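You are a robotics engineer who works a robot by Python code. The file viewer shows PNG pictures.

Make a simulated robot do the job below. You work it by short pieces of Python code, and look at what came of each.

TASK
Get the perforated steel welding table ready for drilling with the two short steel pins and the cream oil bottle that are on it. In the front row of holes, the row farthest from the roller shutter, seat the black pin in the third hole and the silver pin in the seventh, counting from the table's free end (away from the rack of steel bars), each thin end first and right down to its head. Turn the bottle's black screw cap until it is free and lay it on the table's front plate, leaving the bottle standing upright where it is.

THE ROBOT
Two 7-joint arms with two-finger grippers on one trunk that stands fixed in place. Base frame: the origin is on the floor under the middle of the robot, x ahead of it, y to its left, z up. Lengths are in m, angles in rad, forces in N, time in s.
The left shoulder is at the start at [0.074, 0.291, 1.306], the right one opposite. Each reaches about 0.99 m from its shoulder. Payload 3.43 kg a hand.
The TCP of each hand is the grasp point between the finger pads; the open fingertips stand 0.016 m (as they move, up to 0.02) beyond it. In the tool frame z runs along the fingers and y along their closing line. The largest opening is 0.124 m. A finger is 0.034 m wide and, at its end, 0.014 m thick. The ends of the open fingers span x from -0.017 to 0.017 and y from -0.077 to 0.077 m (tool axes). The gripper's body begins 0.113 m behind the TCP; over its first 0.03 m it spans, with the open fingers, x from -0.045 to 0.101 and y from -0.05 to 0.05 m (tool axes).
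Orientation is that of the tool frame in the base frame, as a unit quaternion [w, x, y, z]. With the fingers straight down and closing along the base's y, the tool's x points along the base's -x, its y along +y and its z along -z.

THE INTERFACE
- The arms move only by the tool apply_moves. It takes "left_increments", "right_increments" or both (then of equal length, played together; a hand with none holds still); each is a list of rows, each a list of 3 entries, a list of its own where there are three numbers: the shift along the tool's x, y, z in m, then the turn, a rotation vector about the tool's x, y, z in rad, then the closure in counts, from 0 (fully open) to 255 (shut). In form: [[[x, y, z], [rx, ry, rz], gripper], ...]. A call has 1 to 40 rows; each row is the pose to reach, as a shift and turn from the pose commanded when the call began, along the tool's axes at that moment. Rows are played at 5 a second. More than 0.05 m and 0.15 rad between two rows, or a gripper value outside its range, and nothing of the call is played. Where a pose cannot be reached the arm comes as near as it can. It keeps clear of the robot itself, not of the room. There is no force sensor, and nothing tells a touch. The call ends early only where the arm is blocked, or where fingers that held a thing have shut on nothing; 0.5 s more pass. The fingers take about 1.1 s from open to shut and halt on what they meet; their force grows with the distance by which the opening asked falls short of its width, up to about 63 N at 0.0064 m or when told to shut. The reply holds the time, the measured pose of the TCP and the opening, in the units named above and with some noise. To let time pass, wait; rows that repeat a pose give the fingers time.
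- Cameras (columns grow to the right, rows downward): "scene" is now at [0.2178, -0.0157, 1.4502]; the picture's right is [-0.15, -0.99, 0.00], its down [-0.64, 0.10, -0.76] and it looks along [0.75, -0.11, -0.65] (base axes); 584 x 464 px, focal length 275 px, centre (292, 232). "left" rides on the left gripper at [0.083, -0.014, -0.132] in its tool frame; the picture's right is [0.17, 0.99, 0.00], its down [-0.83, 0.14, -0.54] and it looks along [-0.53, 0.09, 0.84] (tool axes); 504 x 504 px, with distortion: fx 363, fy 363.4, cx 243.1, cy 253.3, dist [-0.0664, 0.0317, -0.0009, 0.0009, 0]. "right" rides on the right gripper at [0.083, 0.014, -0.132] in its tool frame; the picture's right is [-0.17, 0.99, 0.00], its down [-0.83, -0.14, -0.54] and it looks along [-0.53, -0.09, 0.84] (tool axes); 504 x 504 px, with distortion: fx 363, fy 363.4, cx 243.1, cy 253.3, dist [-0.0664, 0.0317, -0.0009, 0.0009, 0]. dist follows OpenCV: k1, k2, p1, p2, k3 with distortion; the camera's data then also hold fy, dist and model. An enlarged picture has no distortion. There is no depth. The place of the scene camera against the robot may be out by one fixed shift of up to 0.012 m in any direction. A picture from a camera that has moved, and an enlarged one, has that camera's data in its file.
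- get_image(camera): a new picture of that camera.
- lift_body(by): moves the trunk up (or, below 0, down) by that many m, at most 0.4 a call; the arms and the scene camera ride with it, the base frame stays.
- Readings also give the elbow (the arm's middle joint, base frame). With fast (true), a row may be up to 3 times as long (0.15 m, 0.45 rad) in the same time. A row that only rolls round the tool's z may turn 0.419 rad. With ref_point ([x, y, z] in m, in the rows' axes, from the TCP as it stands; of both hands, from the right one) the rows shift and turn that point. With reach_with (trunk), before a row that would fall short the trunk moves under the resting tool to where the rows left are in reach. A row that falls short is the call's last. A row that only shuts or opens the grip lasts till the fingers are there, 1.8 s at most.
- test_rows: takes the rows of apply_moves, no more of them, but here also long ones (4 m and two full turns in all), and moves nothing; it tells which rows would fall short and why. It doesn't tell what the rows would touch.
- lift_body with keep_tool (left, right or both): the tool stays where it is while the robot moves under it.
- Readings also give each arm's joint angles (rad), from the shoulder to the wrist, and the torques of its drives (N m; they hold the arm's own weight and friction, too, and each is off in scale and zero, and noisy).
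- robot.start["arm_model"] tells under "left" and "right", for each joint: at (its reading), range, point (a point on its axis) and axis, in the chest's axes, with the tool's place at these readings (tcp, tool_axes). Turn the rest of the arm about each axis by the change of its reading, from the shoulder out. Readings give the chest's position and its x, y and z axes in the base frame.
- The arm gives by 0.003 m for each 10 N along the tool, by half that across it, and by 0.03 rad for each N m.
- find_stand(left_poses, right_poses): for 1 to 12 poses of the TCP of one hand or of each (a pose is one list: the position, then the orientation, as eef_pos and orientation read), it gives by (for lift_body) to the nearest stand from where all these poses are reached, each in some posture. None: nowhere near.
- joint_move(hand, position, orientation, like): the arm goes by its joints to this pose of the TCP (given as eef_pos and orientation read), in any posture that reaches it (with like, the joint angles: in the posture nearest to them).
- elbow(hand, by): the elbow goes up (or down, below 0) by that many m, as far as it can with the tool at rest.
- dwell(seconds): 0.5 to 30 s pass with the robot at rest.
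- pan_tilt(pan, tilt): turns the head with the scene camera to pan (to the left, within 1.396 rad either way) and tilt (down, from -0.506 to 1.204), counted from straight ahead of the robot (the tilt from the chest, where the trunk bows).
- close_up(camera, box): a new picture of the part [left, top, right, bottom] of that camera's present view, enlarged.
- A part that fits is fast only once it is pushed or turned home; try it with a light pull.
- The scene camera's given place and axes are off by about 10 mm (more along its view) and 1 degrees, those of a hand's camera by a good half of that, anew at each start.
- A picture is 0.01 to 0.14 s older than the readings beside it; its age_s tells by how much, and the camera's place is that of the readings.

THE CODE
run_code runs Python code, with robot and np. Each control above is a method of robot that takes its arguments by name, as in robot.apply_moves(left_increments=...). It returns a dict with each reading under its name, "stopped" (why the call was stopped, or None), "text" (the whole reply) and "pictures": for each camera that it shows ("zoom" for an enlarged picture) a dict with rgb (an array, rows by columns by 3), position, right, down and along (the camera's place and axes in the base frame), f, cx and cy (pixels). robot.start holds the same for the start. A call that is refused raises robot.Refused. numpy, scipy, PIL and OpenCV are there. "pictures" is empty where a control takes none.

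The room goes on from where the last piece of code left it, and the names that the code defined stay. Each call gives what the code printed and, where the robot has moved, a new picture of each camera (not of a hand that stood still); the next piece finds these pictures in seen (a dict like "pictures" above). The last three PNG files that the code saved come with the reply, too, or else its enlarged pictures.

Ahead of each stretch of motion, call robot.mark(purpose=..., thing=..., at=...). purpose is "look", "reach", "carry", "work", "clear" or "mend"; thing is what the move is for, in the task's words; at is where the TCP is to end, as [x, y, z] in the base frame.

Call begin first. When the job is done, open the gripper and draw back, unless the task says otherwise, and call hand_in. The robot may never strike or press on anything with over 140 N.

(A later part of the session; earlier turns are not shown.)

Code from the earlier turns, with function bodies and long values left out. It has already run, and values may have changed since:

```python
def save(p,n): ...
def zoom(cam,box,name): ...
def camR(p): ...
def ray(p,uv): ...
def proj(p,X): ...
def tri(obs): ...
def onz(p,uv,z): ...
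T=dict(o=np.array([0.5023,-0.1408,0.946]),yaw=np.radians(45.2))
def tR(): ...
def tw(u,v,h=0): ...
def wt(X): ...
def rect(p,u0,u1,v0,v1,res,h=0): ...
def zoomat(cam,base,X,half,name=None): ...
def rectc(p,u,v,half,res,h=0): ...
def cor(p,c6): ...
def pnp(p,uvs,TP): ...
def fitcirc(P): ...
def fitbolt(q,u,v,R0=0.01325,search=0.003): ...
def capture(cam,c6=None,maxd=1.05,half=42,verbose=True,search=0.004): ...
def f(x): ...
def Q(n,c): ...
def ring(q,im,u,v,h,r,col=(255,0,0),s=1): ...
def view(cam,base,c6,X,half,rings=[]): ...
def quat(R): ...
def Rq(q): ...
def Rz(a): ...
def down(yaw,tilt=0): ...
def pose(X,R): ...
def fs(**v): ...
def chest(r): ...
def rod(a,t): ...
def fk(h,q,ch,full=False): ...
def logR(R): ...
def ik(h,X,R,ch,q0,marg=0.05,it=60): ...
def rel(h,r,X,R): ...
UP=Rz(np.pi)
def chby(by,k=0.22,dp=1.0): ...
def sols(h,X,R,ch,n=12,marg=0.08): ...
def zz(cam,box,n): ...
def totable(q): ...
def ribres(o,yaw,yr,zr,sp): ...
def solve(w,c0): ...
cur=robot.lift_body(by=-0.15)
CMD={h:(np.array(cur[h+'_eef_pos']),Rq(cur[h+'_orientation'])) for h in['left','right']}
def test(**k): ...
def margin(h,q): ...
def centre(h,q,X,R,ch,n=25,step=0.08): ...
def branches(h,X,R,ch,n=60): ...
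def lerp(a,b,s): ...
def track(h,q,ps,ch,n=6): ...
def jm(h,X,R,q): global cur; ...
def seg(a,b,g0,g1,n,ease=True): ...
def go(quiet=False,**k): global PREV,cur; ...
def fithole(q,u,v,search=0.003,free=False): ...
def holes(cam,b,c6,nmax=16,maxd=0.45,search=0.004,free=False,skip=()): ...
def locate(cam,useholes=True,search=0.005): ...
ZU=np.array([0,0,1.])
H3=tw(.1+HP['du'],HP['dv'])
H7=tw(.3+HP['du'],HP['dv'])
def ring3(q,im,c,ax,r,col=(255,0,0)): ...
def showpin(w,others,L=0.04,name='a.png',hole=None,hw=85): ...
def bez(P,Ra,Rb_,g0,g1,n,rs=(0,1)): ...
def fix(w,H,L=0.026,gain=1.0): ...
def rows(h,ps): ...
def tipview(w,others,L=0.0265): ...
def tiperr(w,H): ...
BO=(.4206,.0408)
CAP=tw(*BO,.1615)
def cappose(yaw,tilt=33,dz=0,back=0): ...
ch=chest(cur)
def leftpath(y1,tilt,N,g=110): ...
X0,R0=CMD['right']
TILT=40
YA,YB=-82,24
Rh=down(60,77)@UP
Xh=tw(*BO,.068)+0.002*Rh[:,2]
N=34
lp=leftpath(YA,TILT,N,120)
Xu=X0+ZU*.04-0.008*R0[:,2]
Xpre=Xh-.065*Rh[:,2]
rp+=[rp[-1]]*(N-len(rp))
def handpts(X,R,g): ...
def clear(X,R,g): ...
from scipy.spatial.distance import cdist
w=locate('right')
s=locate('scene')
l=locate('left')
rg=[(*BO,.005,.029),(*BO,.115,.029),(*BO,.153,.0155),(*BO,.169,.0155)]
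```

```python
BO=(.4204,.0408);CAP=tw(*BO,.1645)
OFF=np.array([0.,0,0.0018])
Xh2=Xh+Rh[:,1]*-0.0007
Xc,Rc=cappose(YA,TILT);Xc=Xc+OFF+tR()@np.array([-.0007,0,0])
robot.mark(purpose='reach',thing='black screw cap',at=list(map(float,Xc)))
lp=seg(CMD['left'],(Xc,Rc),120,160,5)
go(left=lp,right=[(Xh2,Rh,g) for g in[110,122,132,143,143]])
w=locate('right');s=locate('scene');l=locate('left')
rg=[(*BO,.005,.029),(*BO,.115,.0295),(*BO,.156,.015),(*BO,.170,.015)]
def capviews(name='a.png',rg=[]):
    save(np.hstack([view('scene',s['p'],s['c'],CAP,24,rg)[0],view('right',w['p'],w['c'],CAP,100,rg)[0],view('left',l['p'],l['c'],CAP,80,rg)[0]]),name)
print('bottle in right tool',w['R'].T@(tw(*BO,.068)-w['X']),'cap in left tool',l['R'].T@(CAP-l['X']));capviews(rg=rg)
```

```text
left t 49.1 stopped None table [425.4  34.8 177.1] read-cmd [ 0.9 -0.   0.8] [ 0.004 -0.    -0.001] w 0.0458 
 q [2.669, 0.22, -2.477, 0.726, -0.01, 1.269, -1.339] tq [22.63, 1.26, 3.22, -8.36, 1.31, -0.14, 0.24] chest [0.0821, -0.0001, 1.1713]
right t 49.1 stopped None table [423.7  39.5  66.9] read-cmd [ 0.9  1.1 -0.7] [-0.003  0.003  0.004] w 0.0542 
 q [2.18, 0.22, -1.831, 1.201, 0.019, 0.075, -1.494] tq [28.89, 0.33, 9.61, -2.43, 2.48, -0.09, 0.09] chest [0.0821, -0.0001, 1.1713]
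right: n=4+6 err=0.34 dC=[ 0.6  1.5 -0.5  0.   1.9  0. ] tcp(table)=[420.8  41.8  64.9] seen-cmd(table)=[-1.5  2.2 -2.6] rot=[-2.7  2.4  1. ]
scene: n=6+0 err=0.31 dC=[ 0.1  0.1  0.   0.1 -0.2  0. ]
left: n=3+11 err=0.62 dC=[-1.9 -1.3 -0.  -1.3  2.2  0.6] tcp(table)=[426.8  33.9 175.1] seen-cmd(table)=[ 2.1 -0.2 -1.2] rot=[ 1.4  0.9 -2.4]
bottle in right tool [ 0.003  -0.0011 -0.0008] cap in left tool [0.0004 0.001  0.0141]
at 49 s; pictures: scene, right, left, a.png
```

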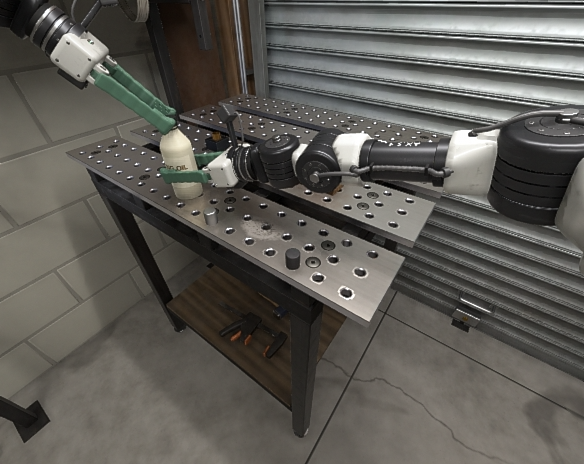

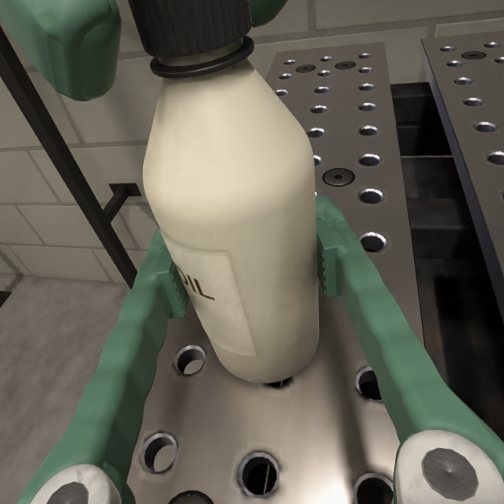

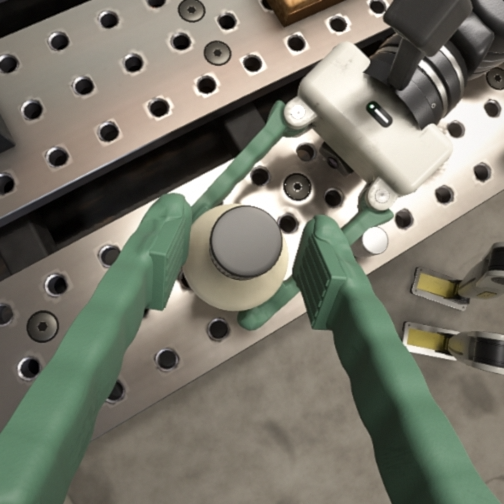

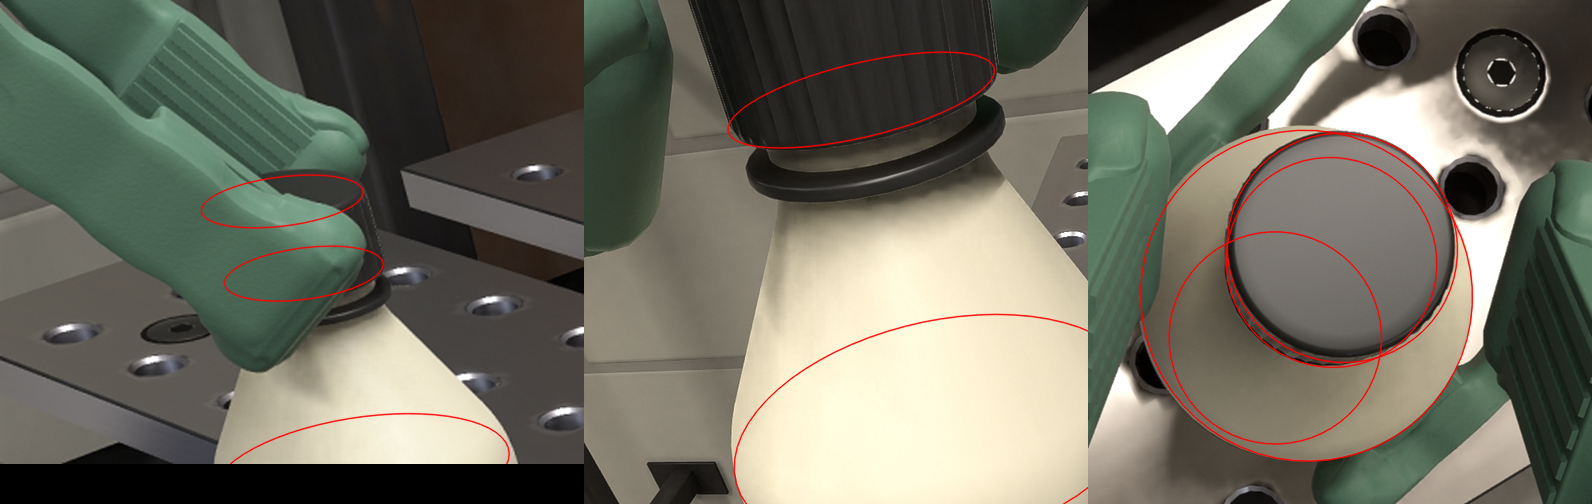

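```python
Xc2=Xc+Rc[:,1]*0.0006+ZU*0.0005
go(left=[(Xc2,Rc,180),(Xc2,Rc,255)],right=[(Xh2,Rh,156)]*2)
w=locate('right');s=locate('scene');l=locate('left')
print('cap in left tool',l['R'].T@(CAP-l['X']));capviews()
W0=w
```

```text
left t 50.7 stopped None table [424.9  34.  175.9] read-cmd [ 0.6  0.2 -0.9] [ 0.002 -0.002 -0.   ] w 0.0292 
 q [2.674, 0.223, -2.478, 0.738, -0.012, 1.26, -1.34] tq [22.73, 0.18, 3.36, -8.08, 1.53, 0.24, 0.35] chest [0.0821, -0.0001, 1.1713]
right t 50.7 stopped None table [423.6  39.1  67. ] read-cmd [ 0.6  1.3 -0.6] [-0.002  0.001  0.001] w 0.0542 
 q [2.18, 0.22, -1.831, 1.203, 0.021, 0.073, -1.496] tq [29.3, 1.33, 9.59, -2.65, 2.44, -0.54, 0.15] chest [0.0821, -0.0001, 1.1713]
right: n=4+6 err=0.32 dC=[ 0.1  1.5 -0.1  1.4  1.7 -0.2] tcp(table)=[420.7  41.4  65. ] seen-cmd(table)=[-1.6  1.8 -2.6] rot=[-2.3  0.6  1.2]
scene: n=6+0 err=0.35 dC=[ 0.1  0.   0.  -0.  -0.2  0. ]
left: n=3+12 err=0.60 dC=[-0.7 -1.3  0.6 -1.2  2.1  0.7] tcp(table)=[426.6  33.2 174.9] seen-cmd(table)=[ 2.3 -0.6 -1.8] rot=[ 1.1 -0.  -1.6]
cap in left tool [0.0008 0.0004 0.0143]
at 51 s; pictures: scene, left, a.png
```

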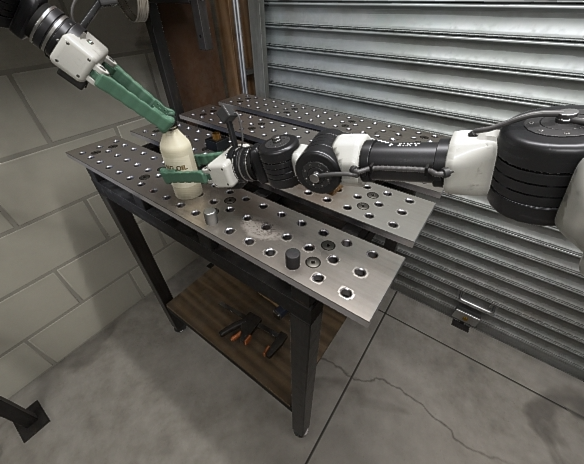

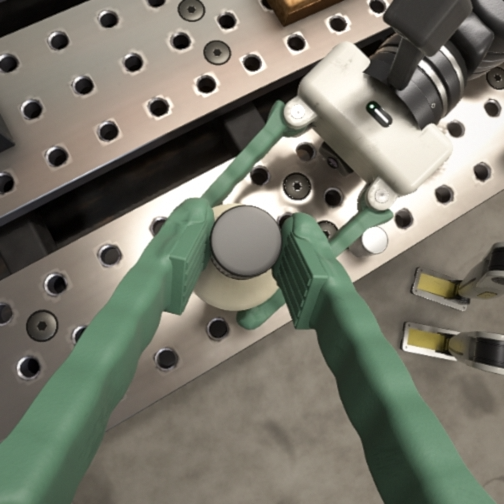

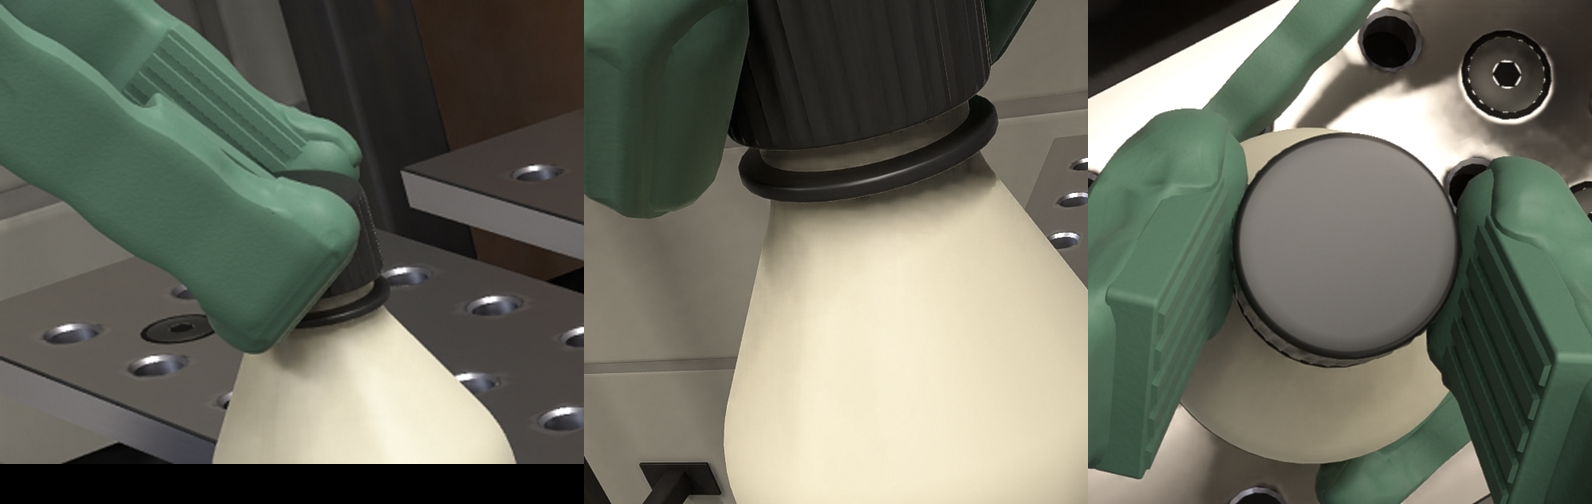

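```python
CT=l['R'].T@(CAP-l['X'])
PA=CMD['left'][0]+CMD['left'][1]@CT
def cp(yaw,P):
    R=down(yaw,TILT)@UP;return P-R@CT,R
def stroke(y0,y1,P0_,P1_,g,steps):
    s_=np.cumsum(steps)/np.sum(steps);return [(*cp(y0+(y1-y0)*k,P0_+(P1_-P0_)*k),g) for k in s_]
PB=PA+(CAP-PA)*[.5,.5,0]+ZU*0.0007
lp=stroke(YA,YB,PA,PB,255,[3,4,5,6.5]+[7.7]*11+[4])
t=test(left=lp);print(t)
if 'every' in t:
    robot.mark(purpose='work',thing='black screw cap',at=list(map(float,lp[-1][0])))
    go(left=lp);w=locate('right');s=locate('scene');l=locate('left')
    print('cap in left tool',l['R'].T@(CAP-l['X']));capviews();save(np.hstack([W0['p']['rgb'],w['p']['rgb']]),'b.png')
```

```text
every row is in reach
left t 54.4 stopped None table [411.7  34.9 176.5] read-cmd [-0.6  2.8 -1. ] [-0.001 -0.006  0.005] w 0.0287 
 q [2.756, -0.058, -2.014, 0.993, -1.388, 0.038, -0.159] tq [17.62, 7.09, 3.06, -4.27, -1.28, 0.17, 0.28] chest [0.0816, -0.0, 1.1719]
right: n=4+6 err=0.36 dC=[ 0.9  1.   0.2  2.3  0.5 -0.3] tcp(table)=[419.9  40.6  65.1] seen-cmd(table)=[-2.4  1.  -2.5] rot=[-1.5 -6.8 -0.8]
scene: n=6+0 err=0.20 dC=[ 0.4  0.   0.   0.1 -0.3  0.2]
left: n=4+7 err=0.49 dC=[ 0.7  0.4  0.  -1.2  2.4 -0.1] tcp(table)=[410.3  35.4 176.2] seen-cmd(table)=[ 0.1 -1.9 -1.3] rot=[-2.4 -5.8  1.8]
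cap in left tool [0.0011 0.0014 0.0163]
at 54 s; pictures: scene, left, a.png, b.png
```

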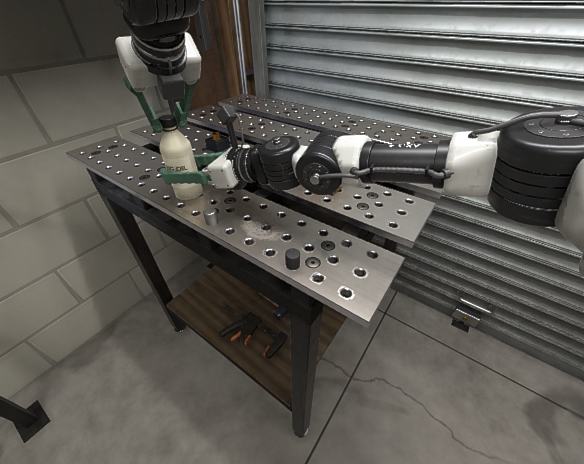

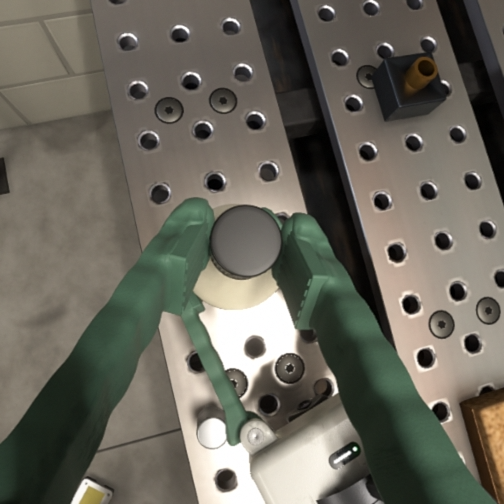

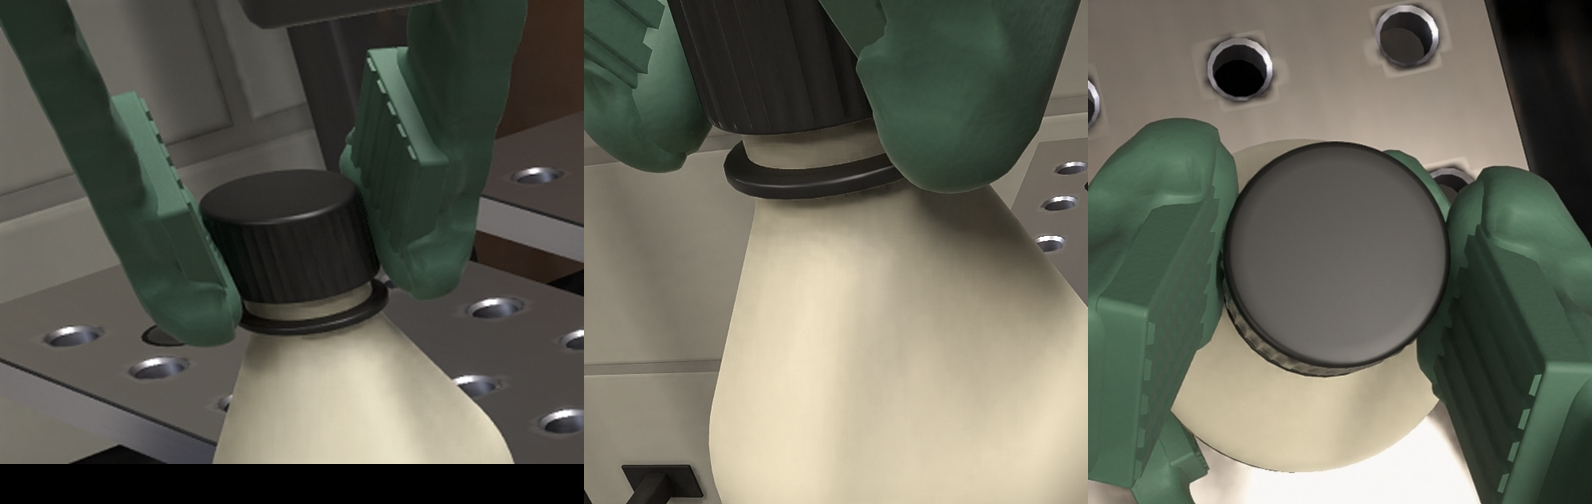

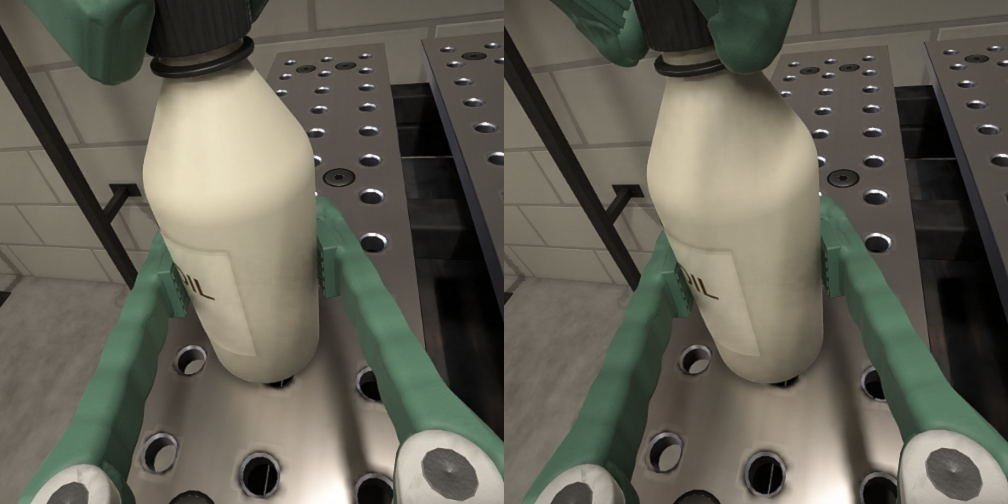

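```python
PB=PB+(CMD['left'][1]@np.array([.0009,.001,.0013]))*[1,1,0]*0.9
RISE=0.0009
def cycle(n,extra=0.0):
    global w,s,l
    Pn=CMD['left'][0]+CMD['left'][1]@CT;A_=PA+ZU*RISE*n;B_=PB+ZU*(RISE*n+extra)
    back=[(*CMD['left'],160)]+stroke(YB,YA,Pn,A_,160,[5]+[8.1]*12+[4]);back[-1]=(*back[-1][:2],175);back+=[(*back[-1][:2],255)]
    fw=stroke(YA,YB,A_,B_,255,[5]+[8.1]*12+[4])
    t=test(left=back+fw);print(t)
    if 'every' not in t:return
    robot.mark(purpose='reach',thing='black screw cap',at=list(map(float,back[-1][0])));go(left=back)
    if cur['stopped'] or abs(cur['left_gripper_width']-0.029)>0.002:return
    robot.mark(purpose='work',thing='black screw cap',at=list(map(float,fw[-1][0])));go(left=fw)
    w=locate('right');s=locate('scene');l=locate('left')
    print('cap in left tool',l['R'].T@(CAP+ZU*RISE*(n+1)-l['X']));capviews()
cycle(1)
```

```text
every row is in reach
left t 58.7 stopped None table [425.7  33.2 176.5] read-cmd [ 0.6  1.4 -1.2] [ 0.001 -0.002 -0.003] w 0.0287 
 q [2.628, 0.169, -2.293, 0.599, -0.616, 1.288, -1.852] tq [22.46, 1.72, 2.7, -5.89, 1.03, 0.43, 0.31] chest [0.082, -0.0002, 1.1716]
left t 61.9 stopped None table [410.8  38.9 177. ] read-cmd [-0.  -0.5 -1.4] [ 0.002 -0.003  0.002] w 0.0287 
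 q [2.744, -0.065, -1.99, 0.962, -1.408, 0.021, -0.185] tq [21.17, 7.41, 4.1, -4.05, 0.07, -0.26, 0.33] chest [0.0843, -0.0003, 1.1729]
right: n=4+6 err=0.41 dC=[ 0.5  1.4 -1.5  1.7  1.6 -1.2] tcp(table)=[419.7  42.1  65. ] seen-cmd(table)=[-2.6  2.4 -2.6] rot=[ 3.5 -5.1 -1. ]
scene: n=6+0 err=0.28 dC=[ 0.4  0.2  0.   0.1 -0.4  0. ]
left: n=4+7 err=0.58 dC=[ 1.  -0.  -0.6 -1.7  1.4  2.4] tcp(table)=[410.4  37.5 176.5] seen-cmd(table)=[-0.7 -1.1 -1.8] rot=[ 2.5 -1.1  1.5]
cap in left tool [ 0.0014 -0.0004  0.0146]
at 62 s; pictures: scene, a.png
```

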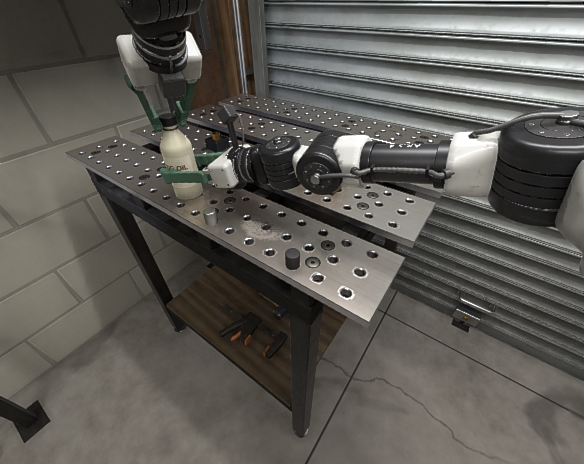

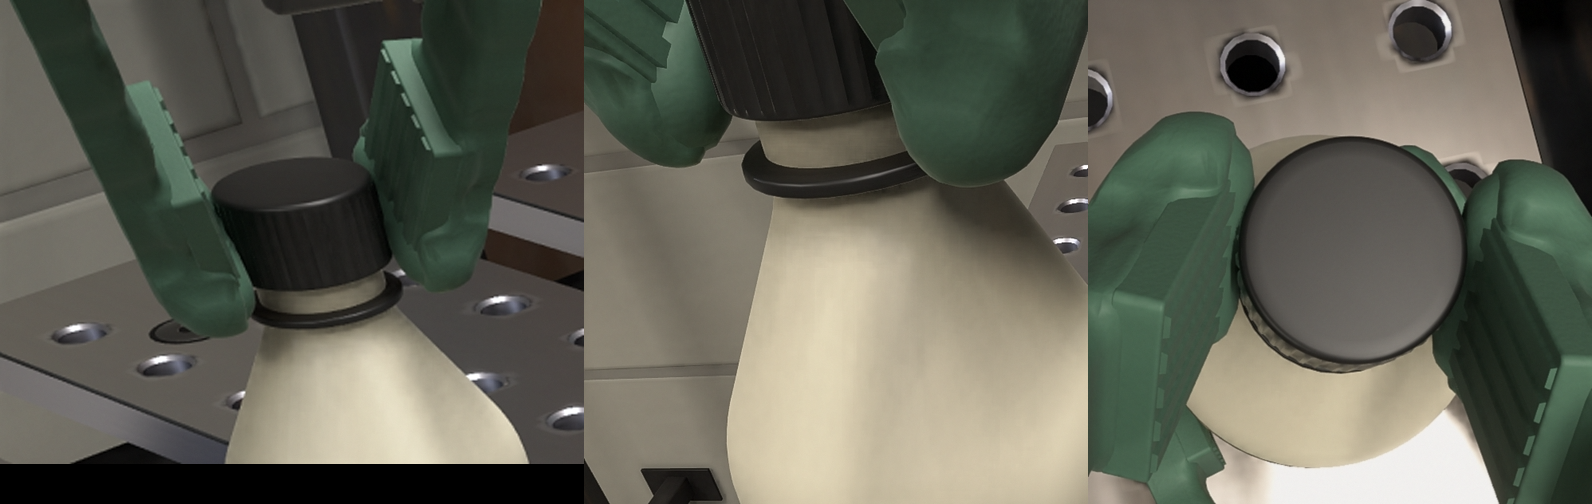

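```python
RISE=0.00117;PB=PB+tR()@np.array([0,-.0004,0])
cycle(2,0.0025)
```

```text
every row is in reach
left t 66.2 stopped None table [424.   33.7 177.4] read-cmd [-0.2 -0.2 -1.7] [-0.003 -0.004 -0.004] w 0.029 
 q [2.639, 0.185, -2.302, 0.632, -0.553, 1.278, -1.796] tq [22.34, 1.66, 2.36, -6.07, 1.08, 0.73, 0.32] chest [0.0842, 0.0001, 1.1732]
left t 69.5 stopped None table [413.3  38.9 179.6] read-cmd [ 2.1  1.  -2.7] [-0.     0.003  0.004] w 0.029 
 q [2.758, -0.075, -2.023, 0.953, -1.391, 0.058, -0.183] tq [19.89, 6.26, 3.15, -5.97, 0.27, -0.47, 0.3] chest [0.0844, -0.0003, 1.1717]
right: n=4+6 err=0.40 dC=[ 1.1  1.6 -0.9 -0.2  2.2 -0.6] tcp(table)=[420.2  42.   64.9] seen-cmd(table)=[-2.1  2.4 -2.6] rot=[ 0.7 -2.  -2.6]
scene: n=6+0 err=0.25 dC=[-0.1  0.  -0.   0.  -0.1 -0. ]
left: n=5+7 err=0.57 dC=[-0.3  0.2 -0.1 -3.   2.6 -0.3] tcp(table)=[411.2  37.6 179.3] seen-cmd(table)=[ 0.1 -0.6 -3. ] rot=[-0.9  1.2  2. ]
cap in left tool [ 0.0002 -0.0002  0.0149]
at 69 s; pictures: scene, a.png
```

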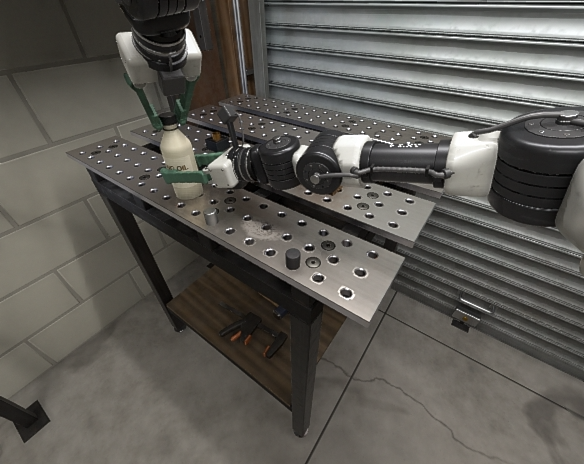

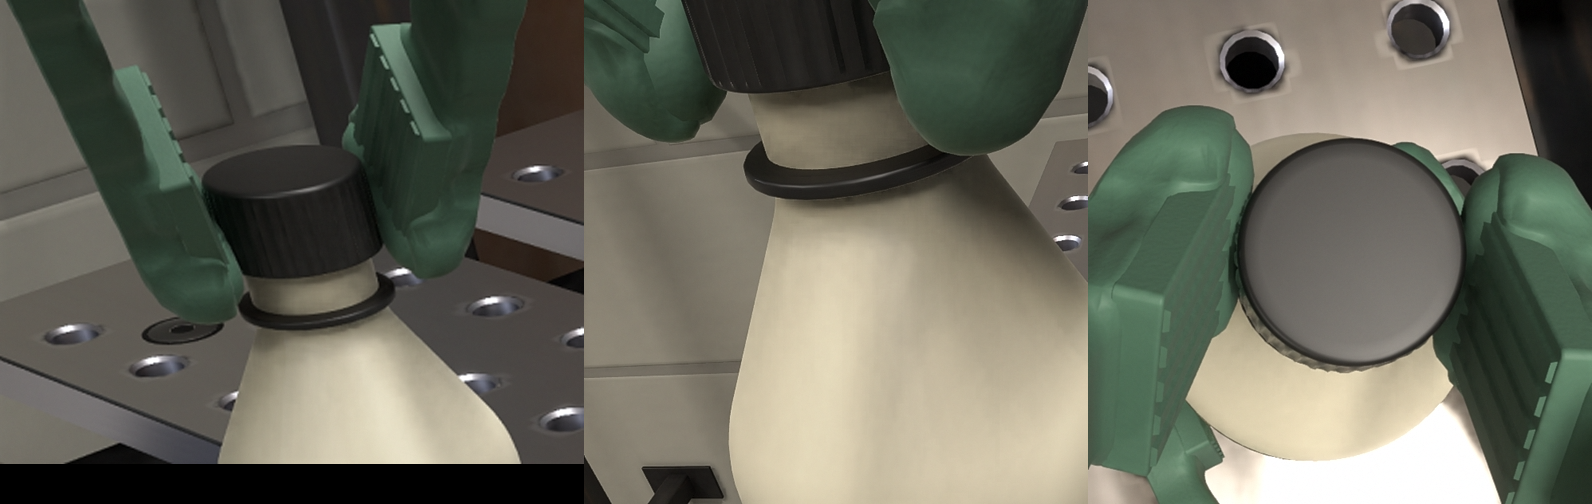

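```python
X0,R0=CMD['left']
for u,v in[(.525,.025),(.54,.025),(.55,.025)]:
  for yaw in[-20,-35,-50]:
    Rp=down(yaw,26)@UP;Xp=tw(u,v,.0125)-Rp@CT
    print(u,v,yaw,clear(Xp,Rp,160),test(left=[(X0+ZU*.03,R0,255),(Xp+ZU*.17,down(yaw,36)@UP,255),(Xp+ZU*.04,Rp,255),(Xp,Rp,255)])[:110])
z0=l['X'][2]
robot.mark(purpose='carry',thing='black screw cap',at=list(map(float,tw(.525,.025,.0125)-Rp@CT)))
dx=tR()@np.array([-.0004,.0005,0])
go(left=[(X0+dx+ZU*d,R0,255) for d in[.002,.005]]);l=locate('left');w=locate('right');print(l['X'][2]-z0)
s=locate('scene');capviews()
```

```text
0.525 0.025 -20 (24, 154) every row is in reach
0.525 0.025 -35 (33, 165) every row is in reach
0.525 0.025 -50 (36, 174) every row is in reach
0.54 0.025 -20 (37, 167) every row is in reach
0.54 0.025 -35 (47, 180) every row is in reach
0.54 0.025 -50 (51, 189) every row is in reach
0.55 0.025 -20 (46, 175) every row is in reach
0.55 0.025 -35 (56, 190) every row is in reach
0.55 0.025 -50 (61, 199) left hand would fall short: row 3 (row 3: joint 3 at its end (1 is at the shoulder); short by 0.021 m and 0.03
left t 70.2 stopped None table [411.8  38.6 184.3] read-cmd [ 0.7  0.8 -3. ] [0.001 0.003 0.002] w 0.029 
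 q [2.763, -0.079, -2.023, 0.942, -1.396, 0.065, -0.192] tq [19.71, 4.94, 4.03, -5.52, 0.59, -0.18, 0.35] chest [0.0845, -0.0005, 1.1717]
left: n=5+7 err=0.41 dC=[ 0.6  0.2  0.1 -0.2  3.6 -1.7] tcp(table)=[410.5  38.3 183.9] seen-cmd(table)=[-0.3 -0.4 -3.4] rot=[0.1 1.9 1.5]
right: n=4+6 err=0.34 dC=[ 1.1  1.5 -1.   0.8  1.3 -1.5] tcp(table)=[420.   42.1  65. ] seen-cmd(table)=[-2.3  2.5 -2.5] rot=[ 4.6 -5.2 -2.3]
0.004550103476914424
scene: n=6+0 err=0.20 dC=[ 0.1  0.1 -0.  -0.  -0.2  0. ]
at 70 s; pictures: scene, left, a.png
```

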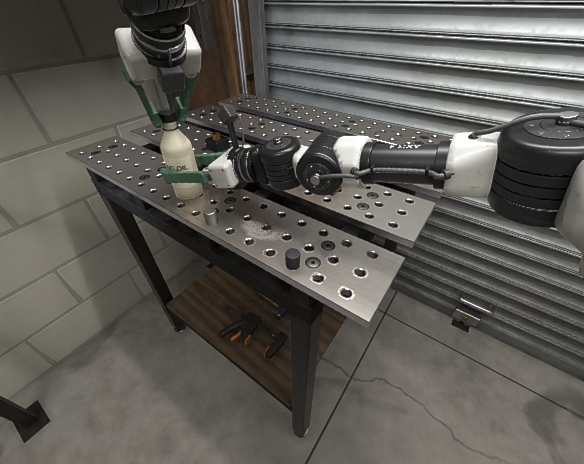

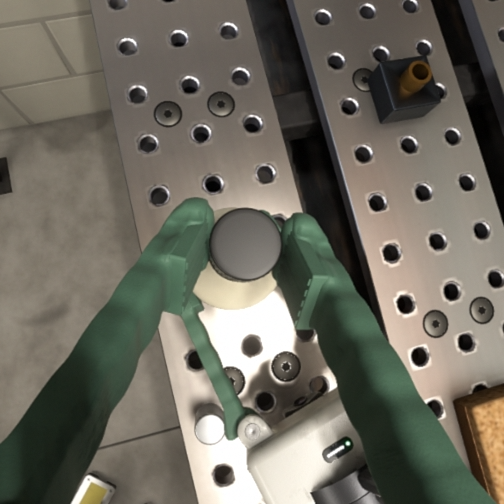

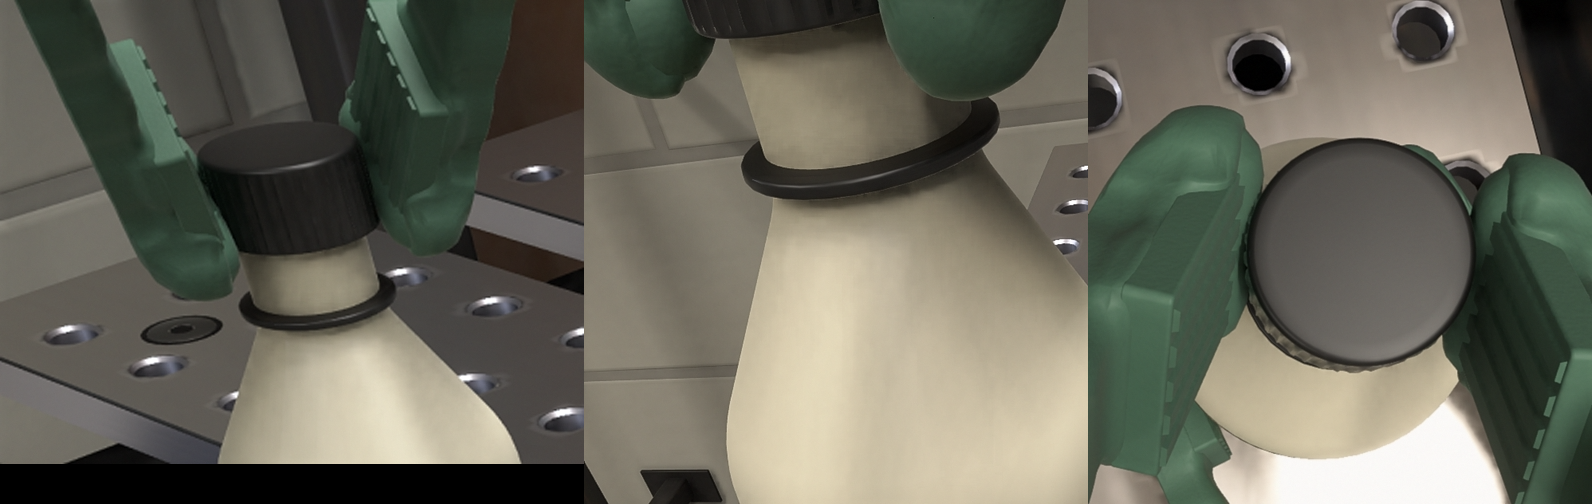

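```python
X0,R0=CMD['left'];Rp=down(-35,27)@UP;SPOT=(.526,.0255)
Xp=tw(*SPOT,.0125)-Rp@CT;Xv=Xp+ZU*0.014
Xt=X0+ZU*0.018
lp=[(X0+ZU*0.007,R0,255),(Xt,R0,255)]+bez([Xt,Xt+ZU*0.03+(Xv-Xt)*[.45,.45,0],Xv+ZU*0.22+tR()@np.array([.035,0,0]),Xv],R0,Rp,255,255,13,rs=(0,0.65))
print([clear(X,R,195)[0] for X,R,g in lp],[np.round(wt(X+R@CT),3) for X,R,g in lp])
t=test(left=lp);print(t)
if 'every' in t and min(clear(X,R,195)[0] for X,R,g in lp[3:])>=15:
    go(left=lp);l=locate('left');w=locate('right');s=locate('scene')
    c=l['X']+l['R']@CT;print(wt(c))
    def capv():
        c=l['X']+l['R']@CT;ax=l['R']@(down(0,TILT)@UP).T@ZU;ims=[]
        for ww,hf in[(s,24),(w,60),(l,100)]:
            im,z=view(ww['cam'],ww['p'],ww['c'],c,hf)
            for h_ in(-.0085,.006):ring3(z,im,c+ax*h_,ax,.015)
            ims.append(im)
        save(np.hstack(ims),'a.png')
    capv()
```

```text
[0, 9, 14, 21, 26, 34, 45, 53, 56, 54, 51, 47, 42, 39, 37] [array([0.42 , 0.043, 0.184]), array([0.42 , 0.043, 0.195]), array([0.429, 0.042, 0.2  ]), array([0.443, 0.04 , 0.206]), array([0.462, 0.038, 0.212]), array([0.485, 0.035, 0.212]), array([0.508, 0.032, 0.202]), array([0.524, 0.029, 0.18 ]), array([0.531, 0.028, 0.153]), array([0.533, 0.027, 0.126]), array([0.533, 0.026, 0.099]), array([0.532, 0.026, 0.075]), array([0.53 , 0.026, 0.054]), array([0.528, 0.026, 0.038]), array([0.526, 0.025, 0.026])]
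every row is in reach
left t 73.5 stopped None table [524.9  16.3  38. ] read-cmd [-1.5  1.3 -0.9] [ 0.007 -0.005  0.003] w 0.029 
 q [2.487, 0.222, -2.084, 0.717, -0.965, 0.534, -1.464] tq [23.92, 1.51, 3.3, -4.84, 1.32, 0.02, 0.33] chest [0.0846, -0.0004, 1.1713]
left: n=1+8 err=0.32 dC=[-0.2 -0.9  0.2 -1.3  2.5  1. ] tcp(table)=[524.7  16.4  36.3] seen-cmd(table)=[-0.4 -2.  -2.6] rot=[ 4.8 -3.7  4.2]
right: n=4+6 err=0.42 dC=[ 0.6  2.2 -1.7  1.7 -0.  -0.4] tcp(table)=[420.5  41.7  64.9] seen-cmd(table)=[-1.8  2.1 -2.6] rot=[-1.   0.4 -1.7]
scene: n=5+0 err=0.24 dC=[ 0.1 -0.  -0.1 -0.  -0.2  0.1]
[0.5257 0.0235 0.0239]
at 73 s; pictures: scene, left, a.png
```

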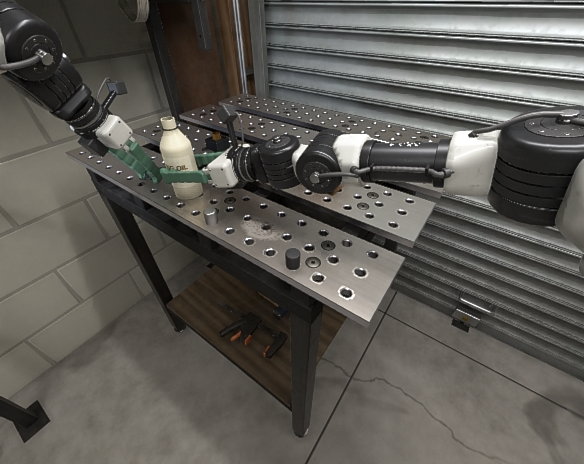

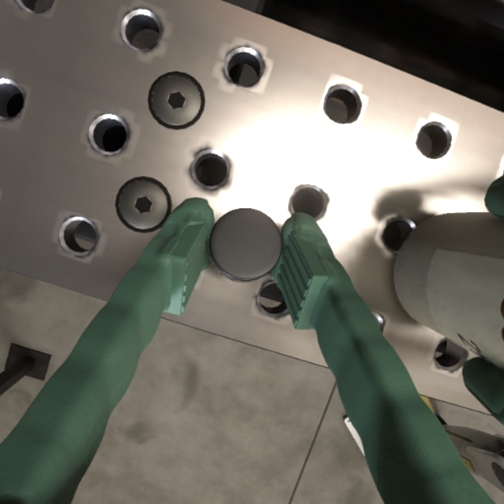

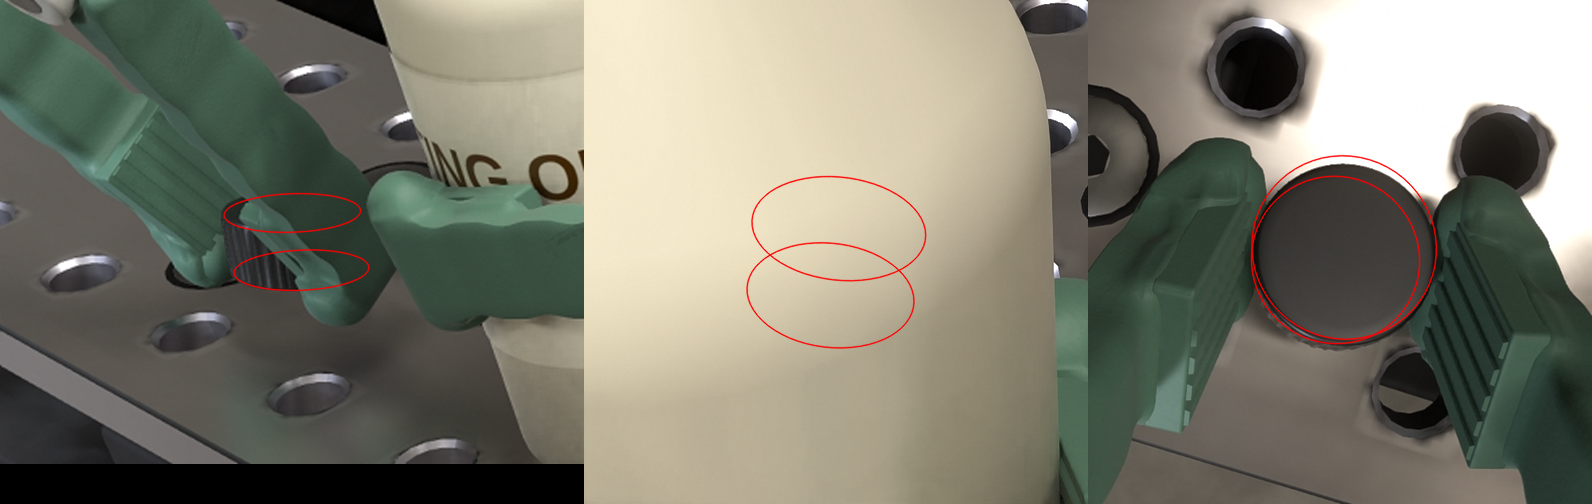

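```python
X0,R0=CMD['left'];Xd=X0-ZU*0.0125+tR()@np.array([0,.0015,0])
go(left=seg((X0,R0),(Xd,R0),255,255,3));l=locate('left');print(wt(l['X']+l['R']@CT))
XLe=Xd-0.16*R0[:,2]+ZU*0.02
robot.mark(purpose='clear',thing='black screw cap',at=list(map(float,XLe)))
go(left=[(Xd,R0,g) for g in[197,187,160]]);l=locate('left');s=locate('scene');w=locate('right')
rg=[(*SPOT,0,.015),(*SPOT,.0145,.015)]
save(np.hstack([view('scene',s['p'],s['c'],tw(*SPOT,.01),24,rg)[0],view('left',l['p'],l['c'],tw(*SPOT,.01),100,rg)[0]]),'a.png')
```

```text
left t 74.3 stopped None table [524.2  18.5  24.6] read-cmd [-1.6  0.3 -1.8] [ 0.007 -0.005  0.003] w 0.029 
 q [2.468, 0.222, -2.08, 0.716, -0.951, 0.524, -1.463] tq [24.14, 1.84, 3.97, -4.48, 1.32, 0.14, 0.25] chest [0.0845, -0.0005, 1.1713]
left: n=2+7 err=0.29 dC=[ 0.6 -1.   0.  -0.6  1.7 -0.6] tcp(table)=[524.4  18.3  24.7] seen-cmd(table)=[-0.7 -1.5 -1.7] rot=[ 5.1 -3.4  3.3]
[0.5254 0.0255 0.0123]
left t 75.5 stopped None table [525.5  17.   25.6] read-cmd [-1.7  2.2 -0.8] [ 0.002 -0.005  0.006] w 0.0461 
 q [2.468, 0.223, -2.082, 0.714, -0.951, 0.525, -1.464] tq [21.46, -0.97, 3.74, -2.73, 0.83, 0.87, 0.25] chest [0.0844, -0.0004, 1.1714]
left: n=1+8 err=0.33 dC=[-0.   0.2  0.5 -0.1  2.8  0. ] tcp(table)=[525.8  17.3  25.6] seen-cmd(table)=[ 0.7 -2.5 -0.8] rot=[ 3.2 -5.3  4.7]
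scene: n=5+0 err=0.15 dC=[ 0.1  0.  -0.1 -0.1 -0.2  0. ]
right: n=4+6 err=0.40 dC=[ 0.6  2.2 -1.6  1.8 -0.1 -0.5] tcp(table)=[420.5  41.6  64.9] seen-cmd(table)=[-1.8  2.  -2.6] rot=[-0.5 -0.4 -2. ]
at 76 s; pictures: scene, left, a.png
```

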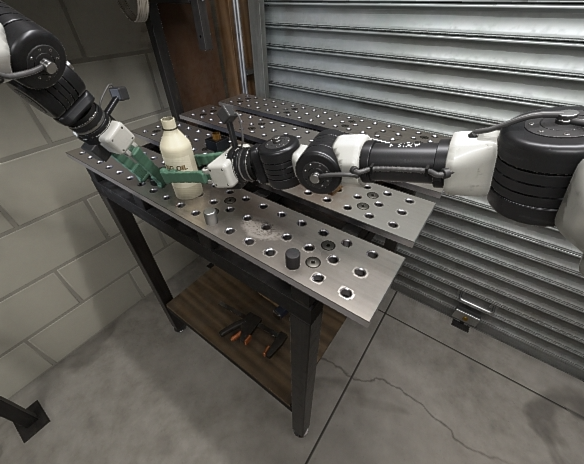

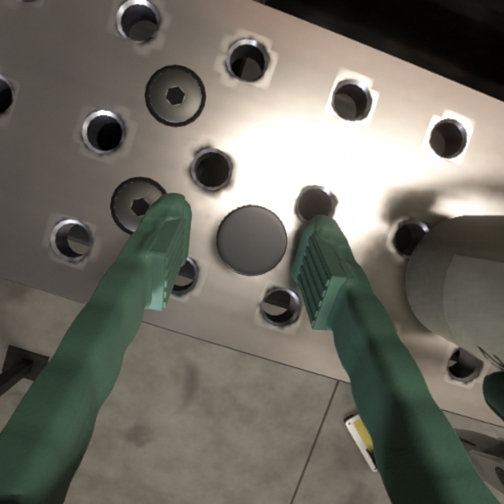

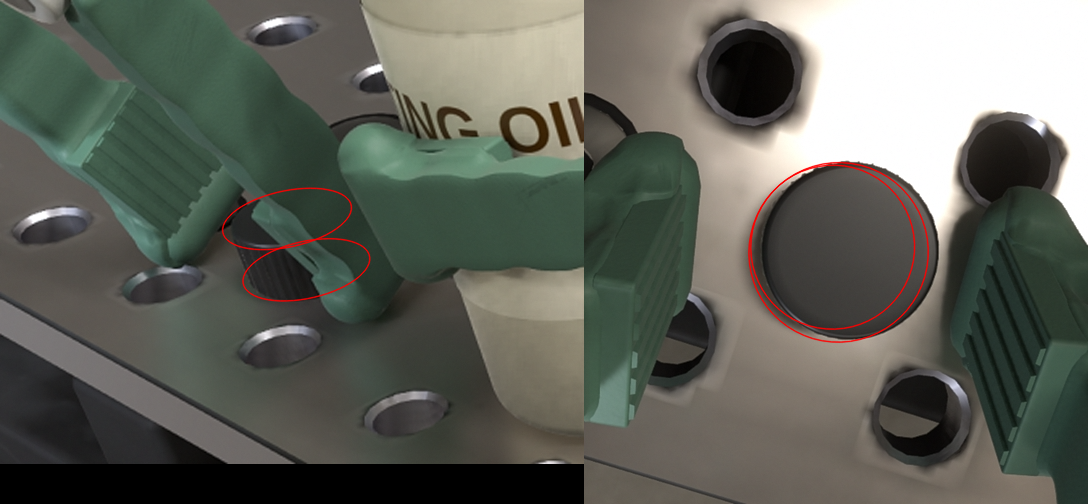

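```python
XL0,RL0=CMD['left'];XR0,RR0=CMD['right']
XLe=XL0-0.2*RL0[:,2]
lp=seg((XL0,RL0),(XLe,RL0),160,160,10);lp=[(X,R,g) for (X,R,_),g in zip(lp,[155,150,145,135,120,100,75,50,20,0])]
XRe=XR0-0.14*RR0[:,2]+ZU*0.05
rp=[(XR0,RR0,135),(XR0,RR0,100),(XR0-0.002*RR0[:,2],RR0,60)]+bez([XR0-0.002*RR0[:,2],XR0-0.09*RR0[:,2],XRe],RR0,RR0,25,0,7)
print([clear(*p) for p in lp],[clear(*p) for p in rp],[round(cdist(handpts(*a_),handpts(*b_)).min()*1000) for a_,b_ in zip(lp,rp)])
t=test(left=lp,right=rp);print(t)
if 'every' in t:
    robot.mark(purpose='clear',thing='oil bottle and its cap',at=list(map(float,XRe)))
    go(left=lp,right=rp);s=locate('scene');w=locate('right');l=locate('left')
    pr=lambda u:[(u,.0005,.0005,.0125),(u,.0005,.0265,.0125)]
    save(np.hstack([view('scene',s['p'],s['c'],H3+ZU*.014,30,pr(.1))[0],view('scene',s['p'],s['c'],H7+ZU*.014,24,pr(.3))[0]]),'a.png')
    rg=[(*BO,.005,.029),(*BO,.115,.0295),(*BO,.1515,.015)]
    save(np.hstack([view('scene',s['p'],s['c'],tw(.46,.04,.08),55,rg)[0],view('left',l['p'],l['c'],tw(.46,.04,.06),170,rg)[0]]),'b.png')
    save(view('scene',s['p'],s['c'],tw(.18,.02,.02),100)[0],'c.png')
```

```text
[(34, 167), (35, 167), (35, 168), (34, 168), (34, 170), (36, 174), (46, 181), (53, 189), (58, 195), (64, 201)] [(0, 24), (7, 24), (15, 25), (25, 34), (30, 46), (40, 51), (58, 59), (77, 73), (94, 89), (105, 100)] [39, 41, 44, 58, 76, 98, 119, 135, 144, 149]
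every row is in reach
left t 78.0 stopped None table [509.5 -69.  204.4] read-cmd [ 0.6 -0.2 -0.2] [-0.001 -0.002  0.005] w 0.1235 
 q [2.796, 0.379, -2.047, 0.925, -1.206, 0.616, -1.506] tq [19.53, -1.55, 3.92, -4.95, 1.08, 0.17, 0.32] chest [0.0844, -0.0008, 1.1715]
right t 78.0 stopped None table [289.5  74.7 150.1] read-cmd [-1.  -0.5  1.1] [ 0.001 -0.002 -0.001] w 0.1217 
 q [2.367, 0.597, -1.84, 1.677, -0.049, 0.003, -1.436] tq [25.35, -1.48, 10.66, -2.77, 2.44, -0.05, 0.08] chest [0.0844, -0.0008, 1.1715]
scene: n=9+0 err=0.31 dC=[ 0.2  0.1 -0.2  0.2 -0.2  0.1]
right: n=7+11 err=0.44 dC=[ 0.3  1.7 -1.4 -0.6  3.3 -0.4] tcp(table)=[288.3  76.7 148.1] seen-cmd(table)=[-2.3  1.6 -0.9] rot=[ 0.3 -3.  -3.1]
left: n=3+14 err=0.39 dC=[-0.9 -1.2 -0.2  0.3  0.5  0.7] tcp(table)=[509.4 -69.8 203.1] seen-cmd(table)=[ 0.2 -0.2 -1.5] rot=[-0.6 -2.4  3.7]
at 78 s; pictures: scene, right, left, a.png, b.png, c.png
```

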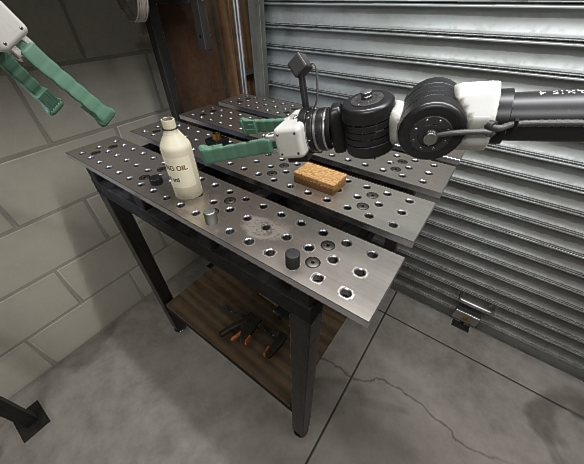

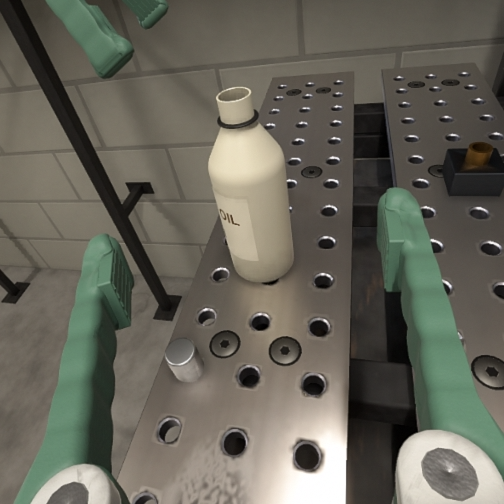

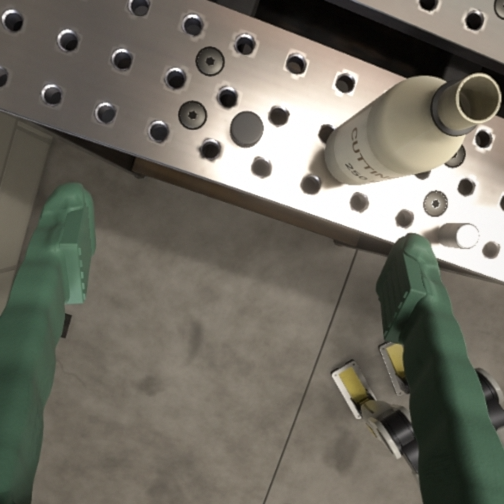

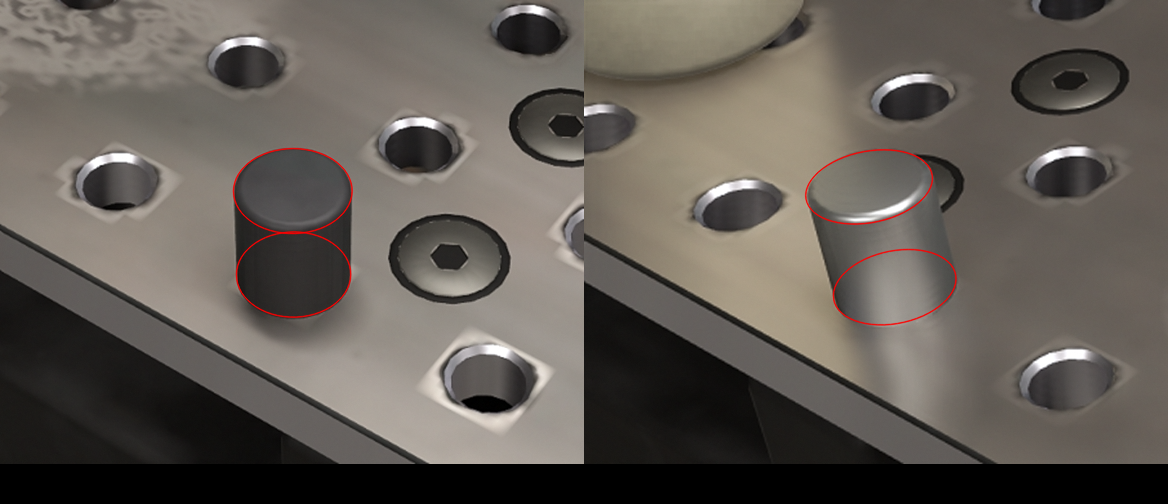

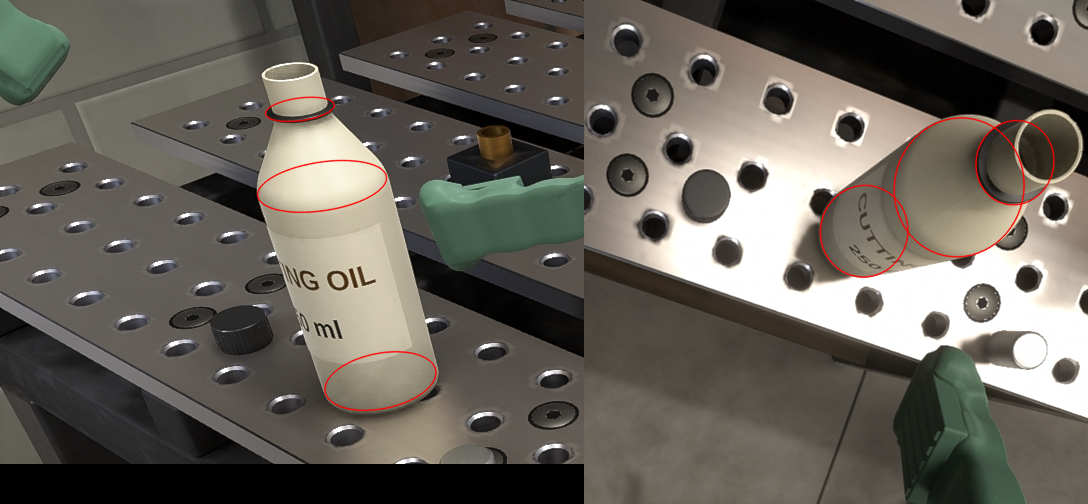

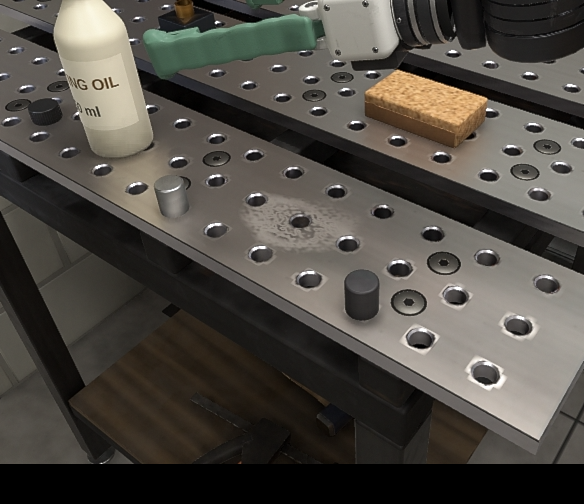

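Request:
hand_in()

```text
Handed in.
```

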